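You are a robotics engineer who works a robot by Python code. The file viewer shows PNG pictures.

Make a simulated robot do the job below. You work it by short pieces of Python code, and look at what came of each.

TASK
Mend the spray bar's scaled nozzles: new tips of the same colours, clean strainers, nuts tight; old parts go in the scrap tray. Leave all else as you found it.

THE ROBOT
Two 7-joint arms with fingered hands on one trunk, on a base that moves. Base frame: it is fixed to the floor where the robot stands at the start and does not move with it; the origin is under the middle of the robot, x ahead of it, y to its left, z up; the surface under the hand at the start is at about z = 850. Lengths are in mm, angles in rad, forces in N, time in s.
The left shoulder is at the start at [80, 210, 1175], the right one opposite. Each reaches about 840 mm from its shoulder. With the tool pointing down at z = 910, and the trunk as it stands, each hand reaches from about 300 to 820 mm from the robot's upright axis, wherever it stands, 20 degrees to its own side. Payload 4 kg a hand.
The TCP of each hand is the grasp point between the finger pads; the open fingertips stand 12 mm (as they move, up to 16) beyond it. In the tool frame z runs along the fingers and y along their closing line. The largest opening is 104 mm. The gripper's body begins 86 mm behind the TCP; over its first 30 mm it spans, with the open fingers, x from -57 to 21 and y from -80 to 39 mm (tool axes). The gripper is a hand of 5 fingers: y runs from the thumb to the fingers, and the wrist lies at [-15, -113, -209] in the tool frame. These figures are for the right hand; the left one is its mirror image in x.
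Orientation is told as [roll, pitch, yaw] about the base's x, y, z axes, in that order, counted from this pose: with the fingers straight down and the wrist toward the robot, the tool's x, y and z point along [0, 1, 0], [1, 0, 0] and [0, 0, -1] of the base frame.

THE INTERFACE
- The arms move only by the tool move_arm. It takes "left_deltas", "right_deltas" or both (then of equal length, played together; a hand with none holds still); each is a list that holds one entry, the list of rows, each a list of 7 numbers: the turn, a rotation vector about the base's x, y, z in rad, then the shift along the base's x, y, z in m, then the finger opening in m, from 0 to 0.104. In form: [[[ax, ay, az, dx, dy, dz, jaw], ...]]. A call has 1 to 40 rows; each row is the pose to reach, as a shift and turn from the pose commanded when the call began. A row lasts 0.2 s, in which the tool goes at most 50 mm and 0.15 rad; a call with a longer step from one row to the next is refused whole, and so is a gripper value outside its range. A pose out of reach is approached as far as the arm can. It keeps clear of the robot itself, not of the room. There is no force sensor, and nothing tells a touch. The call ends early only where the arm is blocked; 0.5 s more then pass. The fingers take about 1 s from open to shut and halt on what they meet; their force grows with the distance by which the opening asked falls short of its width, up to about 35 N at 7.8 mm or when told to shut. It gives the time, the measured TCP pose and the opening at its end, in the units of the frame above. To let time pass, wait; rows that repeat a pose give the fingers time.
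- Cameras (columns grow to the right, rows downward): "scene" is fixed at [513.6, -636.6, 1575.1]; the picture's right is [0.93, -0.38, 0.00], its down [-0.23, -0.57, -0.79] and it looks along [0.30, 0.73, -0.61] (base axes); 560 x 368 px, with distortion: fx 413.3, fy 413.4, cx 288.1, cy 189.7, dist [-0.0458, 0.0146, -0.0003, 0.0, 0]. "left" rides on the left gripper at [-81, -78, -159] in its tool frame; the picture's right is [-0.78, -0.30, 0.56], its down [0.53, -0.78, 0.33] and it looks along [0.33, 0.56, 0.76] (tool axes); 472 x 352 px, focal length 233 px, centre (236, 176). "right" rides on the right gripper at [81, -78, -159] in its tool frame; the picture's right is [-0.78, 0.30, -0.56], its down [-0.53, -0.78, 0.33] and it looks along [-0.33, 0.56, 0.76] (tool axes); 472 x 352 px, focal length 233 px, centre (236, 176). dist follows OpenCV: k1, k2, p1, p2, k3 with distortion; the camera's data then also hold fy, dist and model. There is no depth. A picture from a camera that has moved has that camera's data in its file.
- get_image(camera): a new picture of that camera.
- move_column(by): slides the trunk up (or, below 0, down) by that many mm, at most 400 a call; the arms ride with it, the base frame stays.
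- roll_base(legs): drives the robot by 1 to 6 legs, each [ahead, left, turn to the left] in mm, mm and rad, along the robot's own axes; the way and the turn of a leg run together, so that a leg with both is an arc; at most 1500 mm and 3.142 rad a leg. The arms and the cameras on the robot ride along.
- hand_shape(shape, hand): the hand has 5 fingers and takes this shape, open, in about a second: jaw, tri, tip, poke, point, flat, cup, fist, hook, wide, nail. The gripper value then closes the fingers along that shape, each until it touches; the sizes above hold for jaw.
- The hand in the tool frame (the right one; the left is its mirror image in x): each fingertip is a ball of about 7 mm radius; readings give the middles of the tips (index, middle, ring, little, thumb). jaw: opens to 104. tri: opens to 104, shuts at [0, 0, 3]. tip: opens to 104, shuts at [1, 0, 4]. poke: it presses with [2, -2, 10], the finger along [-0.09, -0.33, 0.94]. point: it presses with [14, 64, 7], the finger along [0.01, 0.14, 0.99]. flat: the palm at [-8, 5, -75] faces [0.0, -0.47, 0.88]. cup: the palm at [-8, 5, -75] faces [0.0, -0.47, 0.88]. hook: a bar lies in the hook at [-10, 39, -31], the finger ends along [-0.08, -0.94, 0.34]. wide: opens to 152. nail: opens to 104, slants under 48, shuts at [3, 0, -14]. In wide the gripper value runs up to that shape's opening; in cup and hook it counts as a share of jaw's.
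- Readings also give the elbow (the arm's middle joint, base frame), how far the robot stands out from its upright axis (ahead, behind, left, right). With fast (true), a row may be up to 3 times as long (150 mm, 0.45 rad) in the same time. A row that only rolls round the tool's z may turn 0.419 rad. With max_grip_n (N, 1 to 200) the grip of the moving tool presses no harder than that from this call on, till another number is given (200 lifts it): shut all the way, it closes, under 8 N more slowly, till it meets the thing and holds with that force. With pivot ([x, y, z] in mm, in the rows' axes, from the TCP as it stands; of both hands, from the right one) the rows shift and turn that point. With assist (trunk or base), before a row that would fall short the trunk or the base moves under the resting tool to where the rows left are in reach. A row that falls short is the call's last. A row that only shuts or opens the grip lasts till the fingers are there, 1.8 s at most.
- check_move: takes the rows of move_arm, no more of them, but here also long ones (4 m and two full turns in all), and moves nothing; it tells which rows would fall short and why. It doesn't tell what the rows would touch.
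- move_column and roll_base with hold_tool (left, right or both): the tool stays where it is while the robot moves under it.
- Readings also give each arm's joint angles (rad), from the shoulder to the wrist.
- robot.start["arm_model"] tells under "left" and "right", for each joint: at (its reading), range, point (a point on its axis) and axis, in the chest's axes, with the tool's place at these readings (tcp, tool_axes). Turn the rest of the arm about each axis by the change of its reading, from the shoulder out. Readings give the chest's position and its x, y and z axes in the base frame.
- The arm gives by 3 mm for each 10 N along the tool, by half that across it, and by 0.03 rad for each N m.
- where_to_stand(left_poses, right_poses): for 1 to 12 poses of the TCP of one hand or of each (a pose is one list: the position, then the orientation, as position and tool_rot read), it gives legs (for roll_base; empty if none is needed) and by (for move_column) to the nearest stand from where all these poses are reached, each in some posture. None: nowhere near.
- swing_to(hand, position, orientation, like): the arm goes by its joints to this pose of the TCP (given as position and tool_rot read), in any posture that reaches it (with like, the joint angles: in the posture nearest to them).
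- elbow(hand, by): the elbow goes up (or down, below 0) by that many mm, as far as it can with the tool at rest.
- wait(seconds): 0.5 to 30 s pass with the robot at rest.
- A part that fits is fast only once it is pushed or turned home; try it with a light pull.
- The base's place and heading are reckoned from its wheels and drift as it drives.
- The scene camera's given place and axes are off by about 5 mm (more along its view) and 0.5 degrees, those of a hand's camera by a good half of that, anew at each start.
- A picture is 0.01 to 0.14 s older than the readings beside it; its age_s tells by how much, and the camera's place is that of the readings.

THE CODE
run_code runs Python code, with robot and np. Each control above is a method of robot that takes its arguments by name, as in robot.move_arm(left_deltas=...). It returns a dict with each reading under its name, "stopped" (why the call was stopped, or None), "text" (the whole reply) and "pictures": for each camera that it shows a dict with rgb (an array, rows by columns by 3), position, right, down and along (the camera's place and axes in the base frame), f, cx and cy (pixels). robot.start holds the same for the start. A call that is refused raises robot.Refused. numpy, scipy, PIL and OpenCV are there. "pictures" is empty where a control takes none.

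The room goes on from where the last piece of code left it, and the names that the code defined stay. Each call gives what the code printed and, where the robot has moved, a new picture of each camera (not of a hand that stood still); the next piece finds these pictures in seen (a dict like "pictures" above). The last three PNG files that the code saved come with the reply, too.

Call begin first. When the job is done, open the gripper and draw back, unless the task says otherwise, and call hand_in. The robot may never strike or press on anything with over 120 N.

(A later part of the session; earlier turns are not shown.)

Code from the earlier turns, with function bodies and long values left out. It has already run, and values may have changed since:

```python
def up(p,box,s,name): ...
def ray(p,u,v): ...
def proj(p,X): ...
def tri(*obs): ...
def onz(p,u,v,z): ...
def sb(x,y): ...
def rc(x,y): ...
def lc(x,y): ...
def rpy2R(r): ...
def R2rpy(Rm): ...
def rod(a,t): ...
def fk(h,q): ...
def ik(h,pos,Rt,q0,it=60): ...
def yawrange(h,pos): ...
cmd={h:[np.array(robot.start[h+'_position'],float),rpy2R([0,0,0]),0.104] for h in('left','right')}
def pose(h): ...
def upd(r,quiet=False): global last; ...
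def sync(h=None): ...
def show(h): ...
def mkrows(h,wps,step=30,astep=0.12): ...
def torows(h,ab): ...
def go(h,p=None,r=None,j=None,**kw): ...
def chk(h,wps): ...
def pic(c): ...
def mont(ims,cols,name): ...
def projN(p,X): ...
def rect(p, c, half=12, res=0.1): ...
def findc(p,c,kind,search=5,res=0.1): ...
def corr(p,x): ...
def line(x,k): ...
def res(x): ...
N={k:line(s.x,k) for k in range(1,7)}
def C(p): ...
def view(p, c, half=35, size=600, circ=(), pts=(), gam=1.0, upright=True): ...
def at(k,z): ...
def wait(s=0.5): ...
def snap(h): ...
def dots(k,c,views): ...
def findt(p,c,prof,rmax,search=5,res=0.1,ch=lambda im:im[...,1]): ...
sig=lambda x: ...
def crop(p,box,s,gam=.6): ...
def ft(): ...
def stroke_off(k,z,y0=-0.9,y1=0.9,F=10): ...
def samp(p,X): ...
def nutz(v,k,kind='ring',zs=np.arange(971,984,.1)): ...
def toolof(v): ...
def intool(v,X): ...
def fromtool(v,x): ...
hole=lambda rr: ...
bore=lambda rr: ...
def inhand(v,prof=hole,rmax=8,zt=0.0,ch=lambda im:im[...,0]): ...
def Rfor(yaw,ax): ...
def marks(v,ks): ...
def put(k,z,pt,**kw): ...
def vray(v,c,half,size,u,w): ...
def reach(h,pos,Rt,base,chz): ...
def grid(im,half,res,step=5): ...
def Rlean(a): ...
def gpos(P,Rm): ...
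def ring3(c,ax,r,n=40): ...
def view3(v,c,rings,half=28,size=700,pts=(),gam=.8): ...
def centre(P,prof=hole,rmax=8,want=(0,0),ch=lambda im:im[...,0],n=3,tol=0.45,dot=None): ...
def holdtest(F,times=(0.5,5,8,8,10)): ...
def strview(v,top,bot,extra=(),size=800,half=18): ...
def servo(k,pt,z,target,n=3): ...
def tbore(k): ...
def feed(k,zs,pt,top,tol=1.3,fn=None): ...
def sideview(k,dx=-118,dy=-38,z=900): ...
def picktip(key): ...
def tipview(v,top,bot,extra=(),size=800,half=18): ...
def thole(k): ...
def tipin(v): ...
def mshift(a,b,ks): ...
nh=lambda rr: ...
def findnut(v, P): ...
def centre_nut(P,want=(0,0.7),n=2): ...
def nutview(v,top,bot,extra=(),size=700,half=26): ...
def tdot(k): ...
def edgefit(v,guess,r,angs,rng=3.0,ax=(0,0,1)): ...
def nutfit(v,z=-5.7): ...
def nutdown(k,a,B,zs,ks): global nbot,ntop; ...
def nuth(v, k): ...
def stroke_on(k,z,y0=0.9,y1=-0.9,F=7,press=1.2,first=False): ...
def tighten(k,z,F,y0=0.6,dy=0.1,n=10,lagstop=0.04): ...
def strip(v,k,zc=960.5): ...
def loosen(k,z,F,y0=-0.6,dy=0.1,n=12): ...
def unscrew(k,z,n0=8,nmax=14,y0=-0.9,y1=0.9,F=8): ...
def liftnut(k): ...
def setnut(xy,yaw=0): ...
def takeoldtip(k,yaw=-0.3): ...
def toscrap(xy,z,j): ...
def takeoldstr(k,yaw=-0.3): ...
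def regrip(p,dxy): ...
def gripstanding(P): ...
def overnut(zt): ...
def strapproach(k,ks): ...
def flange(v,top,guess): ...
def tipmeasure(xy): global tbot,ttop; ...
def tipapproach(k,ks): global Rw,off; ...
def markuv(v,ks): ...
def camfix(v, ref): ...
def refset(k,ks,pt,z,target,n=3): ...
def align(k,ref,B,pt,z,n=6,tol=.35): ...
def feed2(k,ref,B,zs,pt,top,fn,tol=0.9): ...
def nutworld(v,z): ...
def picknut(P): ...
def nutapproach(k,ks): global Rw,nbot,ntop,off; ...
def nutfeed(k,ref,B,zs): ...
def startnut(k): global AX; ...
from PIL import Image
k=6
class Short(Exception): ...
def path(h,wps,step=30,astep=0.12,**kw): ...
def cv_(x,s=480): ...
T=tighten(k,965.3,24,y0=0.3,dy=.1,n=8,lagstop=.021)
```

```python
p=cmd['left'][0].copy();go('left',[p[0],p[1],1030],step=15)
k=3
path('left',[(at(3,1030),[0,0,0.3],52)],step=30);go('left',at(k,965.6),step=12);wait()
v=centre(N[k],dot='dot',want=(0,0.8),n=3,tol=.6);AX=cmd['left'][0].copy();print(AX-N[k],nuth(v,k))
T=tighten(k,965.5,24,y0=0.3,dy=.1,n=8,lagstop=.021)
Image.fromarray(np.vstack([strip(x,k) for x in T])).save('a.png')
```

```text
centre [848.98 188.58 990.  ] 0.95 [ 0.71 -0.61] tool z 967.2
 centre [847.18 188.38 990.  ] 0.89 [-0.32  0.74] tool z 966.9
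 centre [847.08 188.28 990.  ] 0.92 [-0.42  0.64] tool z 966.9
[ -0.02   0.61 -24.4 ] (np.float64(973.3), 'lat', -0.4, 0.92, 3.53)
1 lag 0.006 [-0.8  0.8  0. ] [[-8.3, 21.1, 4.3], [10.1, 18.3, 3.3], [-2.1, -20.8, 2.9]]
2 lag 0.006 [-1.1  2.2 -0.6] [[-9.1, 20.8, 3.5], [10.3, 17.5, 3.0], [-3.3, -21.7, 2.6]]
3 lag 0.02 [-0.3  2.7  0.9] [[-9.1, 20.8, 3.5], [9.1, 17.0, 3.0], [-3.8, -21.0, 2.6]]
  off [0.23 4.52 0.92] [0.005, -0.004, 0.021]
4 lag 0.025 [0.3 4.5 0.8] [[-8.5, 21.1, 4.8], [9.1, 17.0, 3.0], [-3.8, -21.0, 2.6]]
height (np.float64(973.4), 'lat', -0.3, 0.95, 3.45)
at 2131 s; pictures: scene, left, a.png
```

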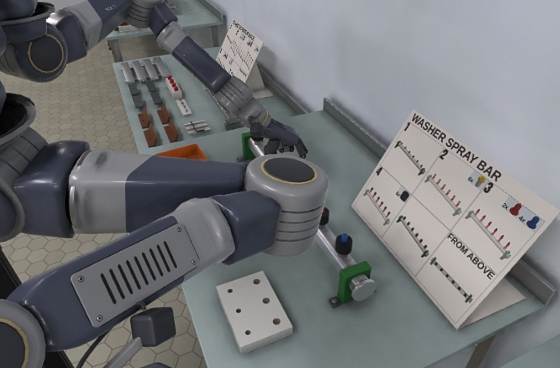

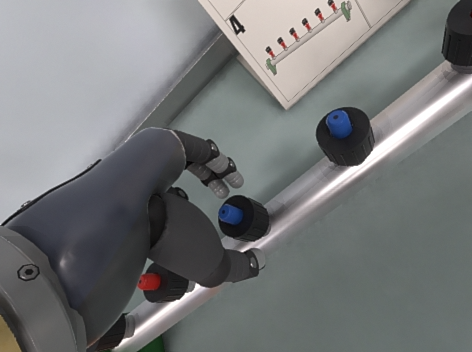

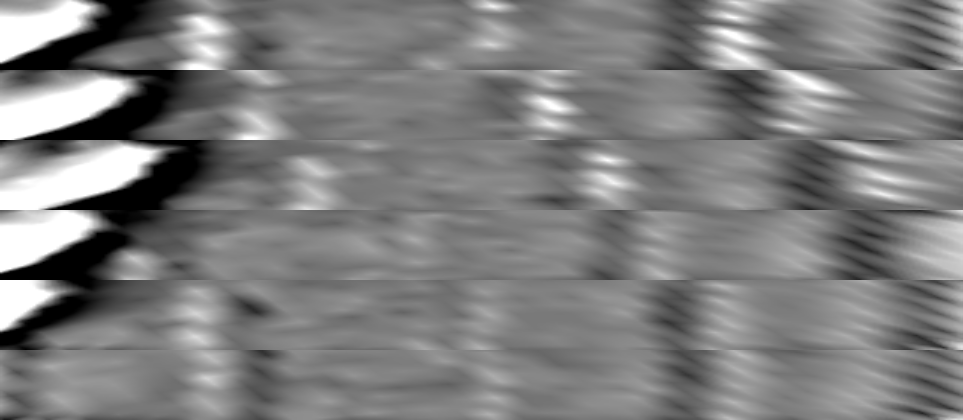

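```python
p=cmd['left'][0].copy();go('left',[p[0],p[1],1030],step=15)
k=2
path('left',[(at(2,1030),[0,0,0.3],52)],step=30);go('left',at(k,965.2),step=12);wait()
v=centre(N[k],dot='dot',want=(0,0.8),n=3,tol=.6);AX=cmd['left'][0].copy();print(AX-N[k],nuth(v,k))
T=tighten(k,965.3,24,y0=0.3,dy=.1,n=6,lagstop=.018)
Image.fromarray(np.vstack([strip(x,k) for x in T])).save('a.png')
p=cmd['left'][0].copy();go('left',[p[0],p[1],1030],step=15)
```

```text
centre [844.19 288.52 990.  ] 0.94 [-0.51 -0.45] tool z 966.8
 centre [843.99 287.82 990.  ] 0.9 [-1.43  0.1 ] tool z 966.6
 centre [844.69 286.52 990.  ] 0.89 [-0.53 -0.02] tool z 965.6
[ -1.56  -0.29 -24.8 ] (np.float64(973.7), 'lat', -0.3, 0.89, 3.51)
1 lag 0.004 [0.3 0.  0.4] [[-7.6, 20.1, 4.6], [8.9, 20.0, 3.2], [-0.8, -22.8, 2.9]]
2 lag 0.005 [-0.   2.3  0.4] [[-7.6, 20.1, 4.6], [8.9, 18.2, 3.9], [-3.8, -21.3, 2.6]]
3 lag 0.009 [0.4 1.9 0.6] [[-7.6, 20.1, 4.6], [9.8, 17.3, 3.4], [-0.9, -21.1, 2.2]]
  off [ 1.69  3.43 -0.58] [0.004, -0.005, 0.016]
4 lag 0.018 [0.4 4.2 0. ] [[-9.0, 20.3, 3.6], [8.6, 16.8, 2.5], [-0.1, -20.8, 2.9]]
height (np.float64(973.7), 'lat', -0.0, 0.96, 3.85)
at 2151 s; pictures: scene, left, a.png
```

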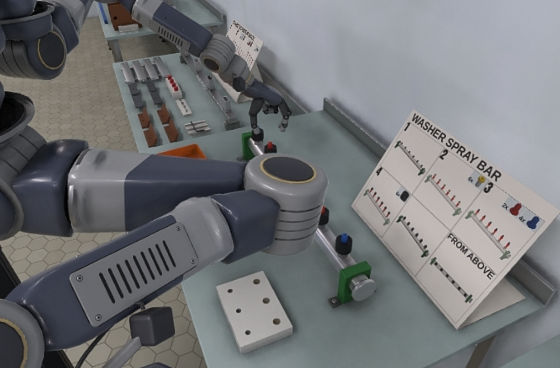

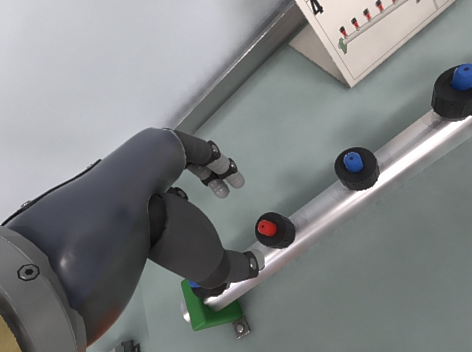

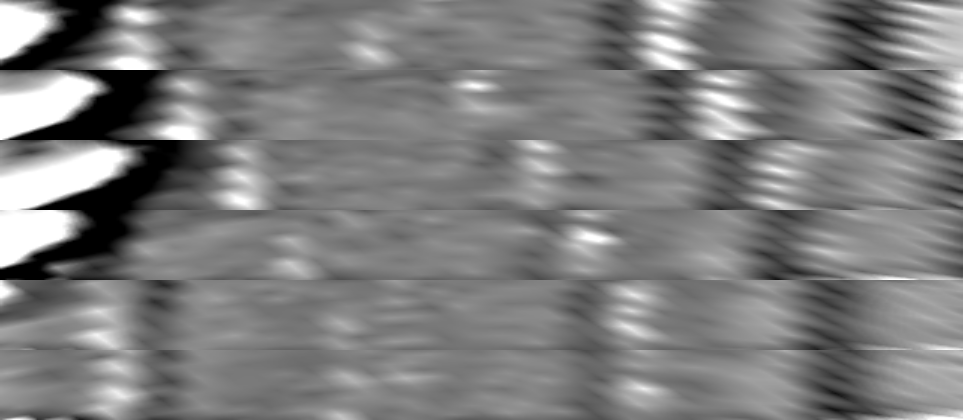

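```python
go('left',[N[2][0]-118,N[2][1],1030],[0,0,0],step=30)
ims=[];SV={}
for q in range(1,7):
    P_=[N[q][0]-120,N[q][1]-38+60,925]
    if q==1: go('left',[P_[0],P_[1],1030],[0,0,0],step=30)
    go('left',P_,[0,0,0],step=25);wait();v=snap('left');SV[q]=v
    uv,sc,X=findc(C(v),at(q,990),'dot',search=6)
    ims.append(view(v,at(q,965),42,600,gam=.65))
mont(ims,3,'a.png')
go('left',[P_[0],P_[1],1000],step=25)
```

```text
at 2172 s; pictures: scene, left, a.png
```

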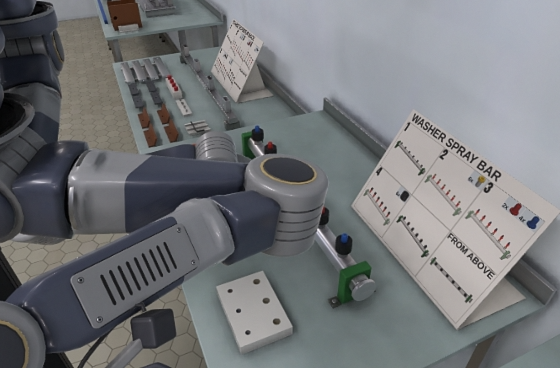

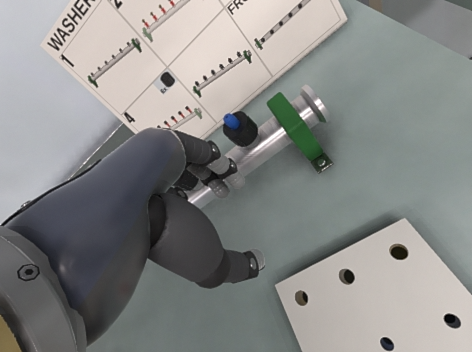

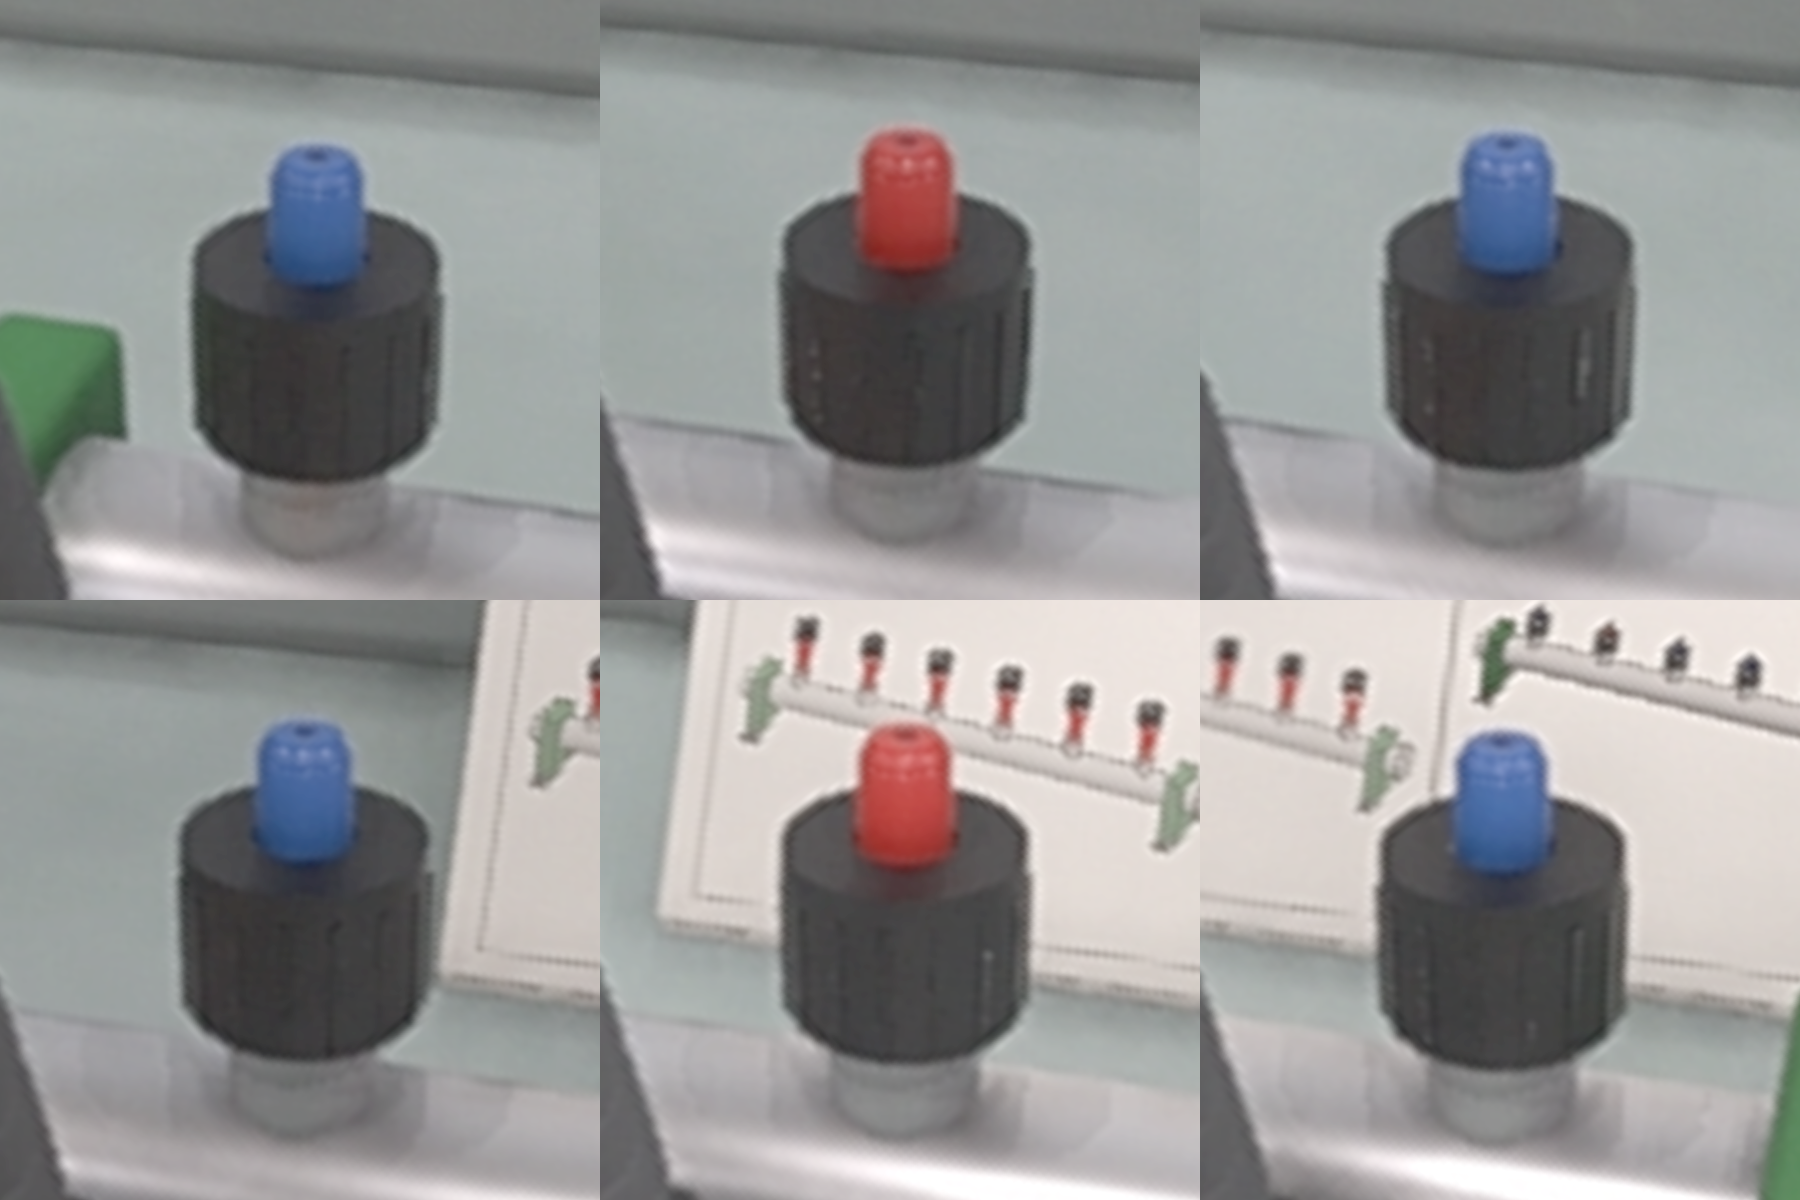

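```python
wp=[([720,150,1020],[0,0,.3]),([640,470,1000],[0,0,.9])]
t=chk('left',wp);print(t[:200]);assert t.startswith('every row')
path('left',wp,step=35);wait();a=snap('left')
ims=[view(a,[618,430,862],115,800,gam=.9)]
for tgt in ([600,560,1110],[640,540,1110],[680,500,1110]):
    wp=[(tgt,[0,0,1.0],104)]
    t=chk('left',wp);print(tgt,t[:160])
    if t.startswith('every row'):
        path('left',wp,step=30);break
wait(1);show('left');show('right')
s=robot.get_image(camera='scene')['pictures']['scene']
s0=robot.start['pictures']['scene']
mont(ims,1,'a.png')
mont([crop(s0,(90,20,560,368),2,1),crop(s,(90,20,560,368),2,1)],2,'b.png')
```

```text
every row is in reach
left fingertips at the last pose, as now bent (base frame): [[667.0, 490.0, 996.0], [653.0, 501.0, 997.0], [616.0, 480.0, 1056.0], [607.0, 486.0, 1063.0], [618.0, 442.0, 998.0]]
[600, 560, 1110] every row is in reach
left fingertips at the last pose, as now bent (base frame): [[625.0, 582.0, 1106.0], [610.0, 592.0, 1107.0], [575.0, 567.0, 1166.0], [565.
left [ 599.7  559.7 1109. ] rot [-0.002, 0.001, 0.997] open 98.0 q [1.54, 0.64, -0.63, 1.91, 0.3, -1.77, 0.28] t 2180.1
right [ 449.4 -541.2 1139.7] rot [-0.003, -0.002, -1.2] open 103.6 q [0.35, 1.39, 1.43, 2.24, -0.88, -1.63, -1.28] t 2180.1
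at 2181 s; pictures: scene, left, a.png, b.png
```

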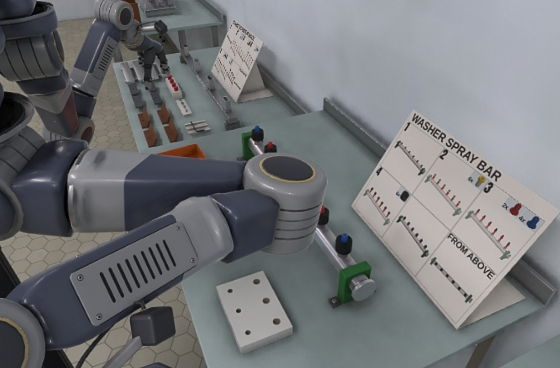

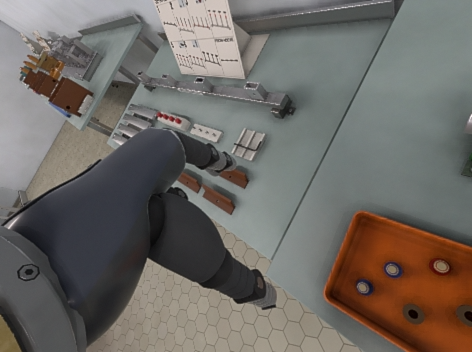

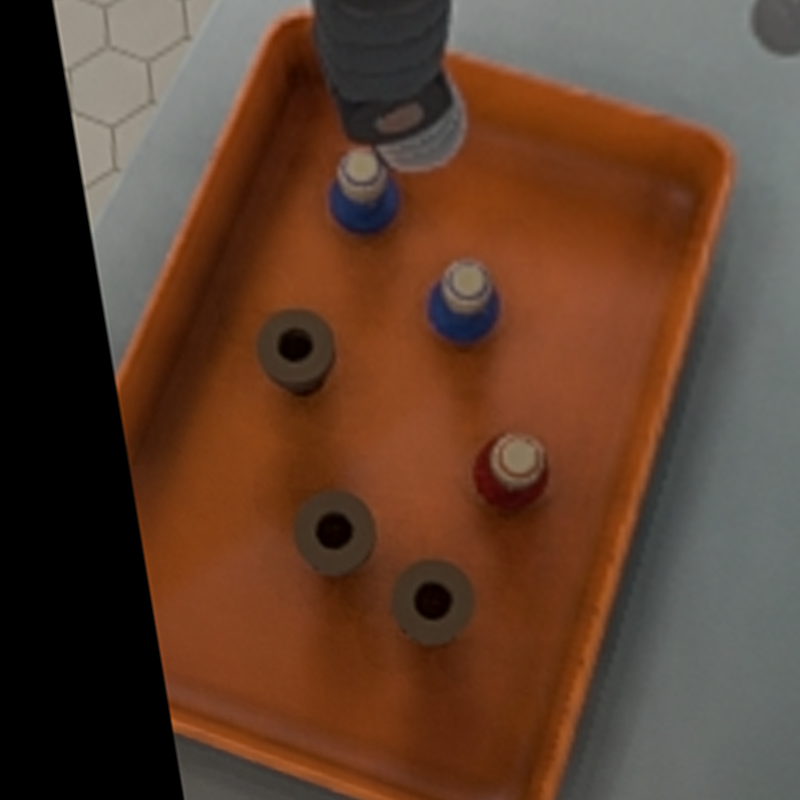

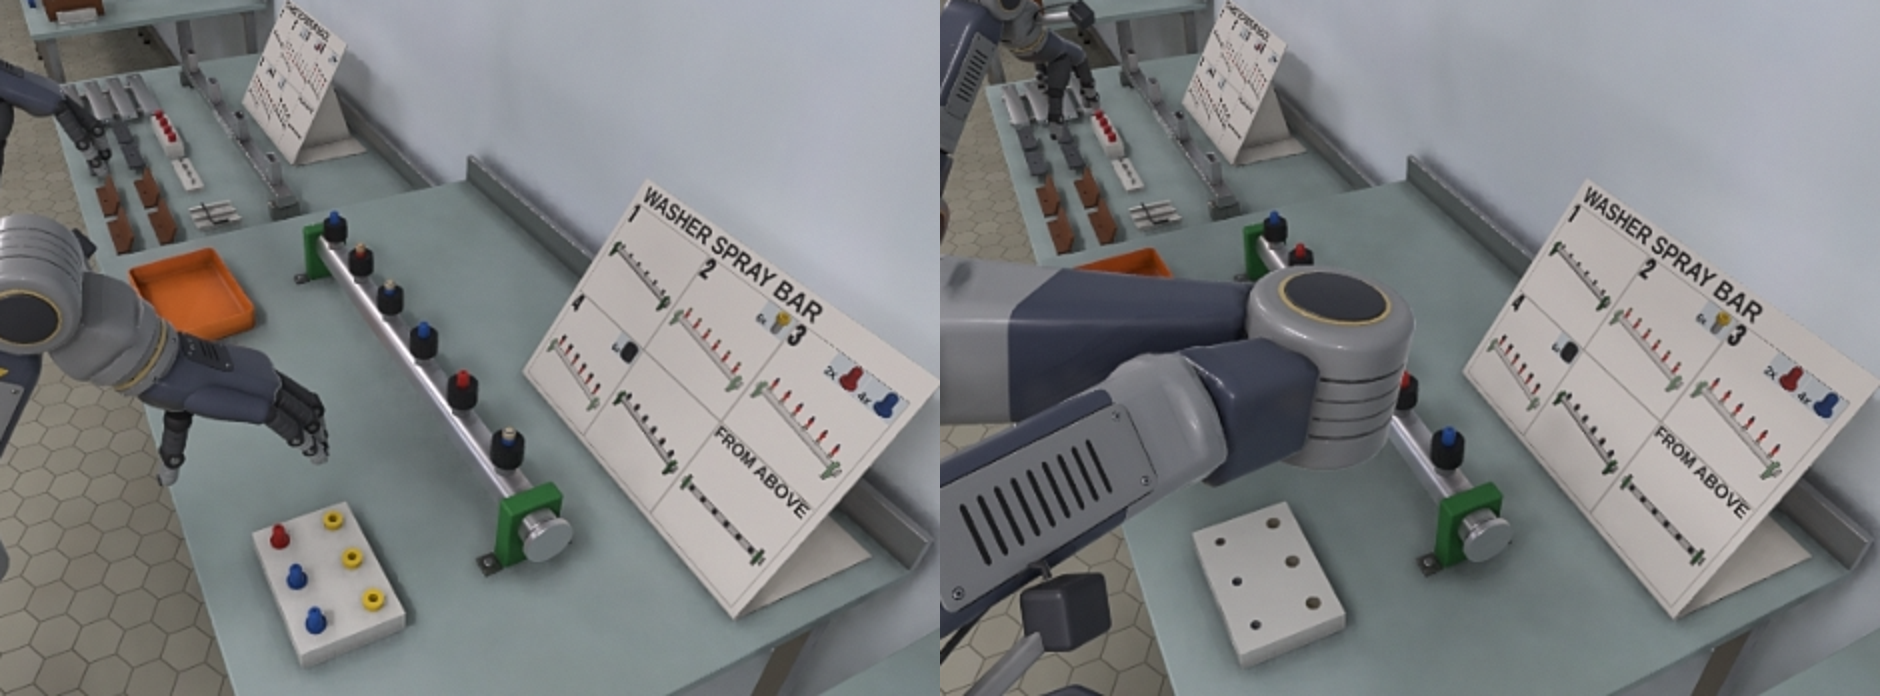

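Request:
hand_in()

```text
Handed in.
```

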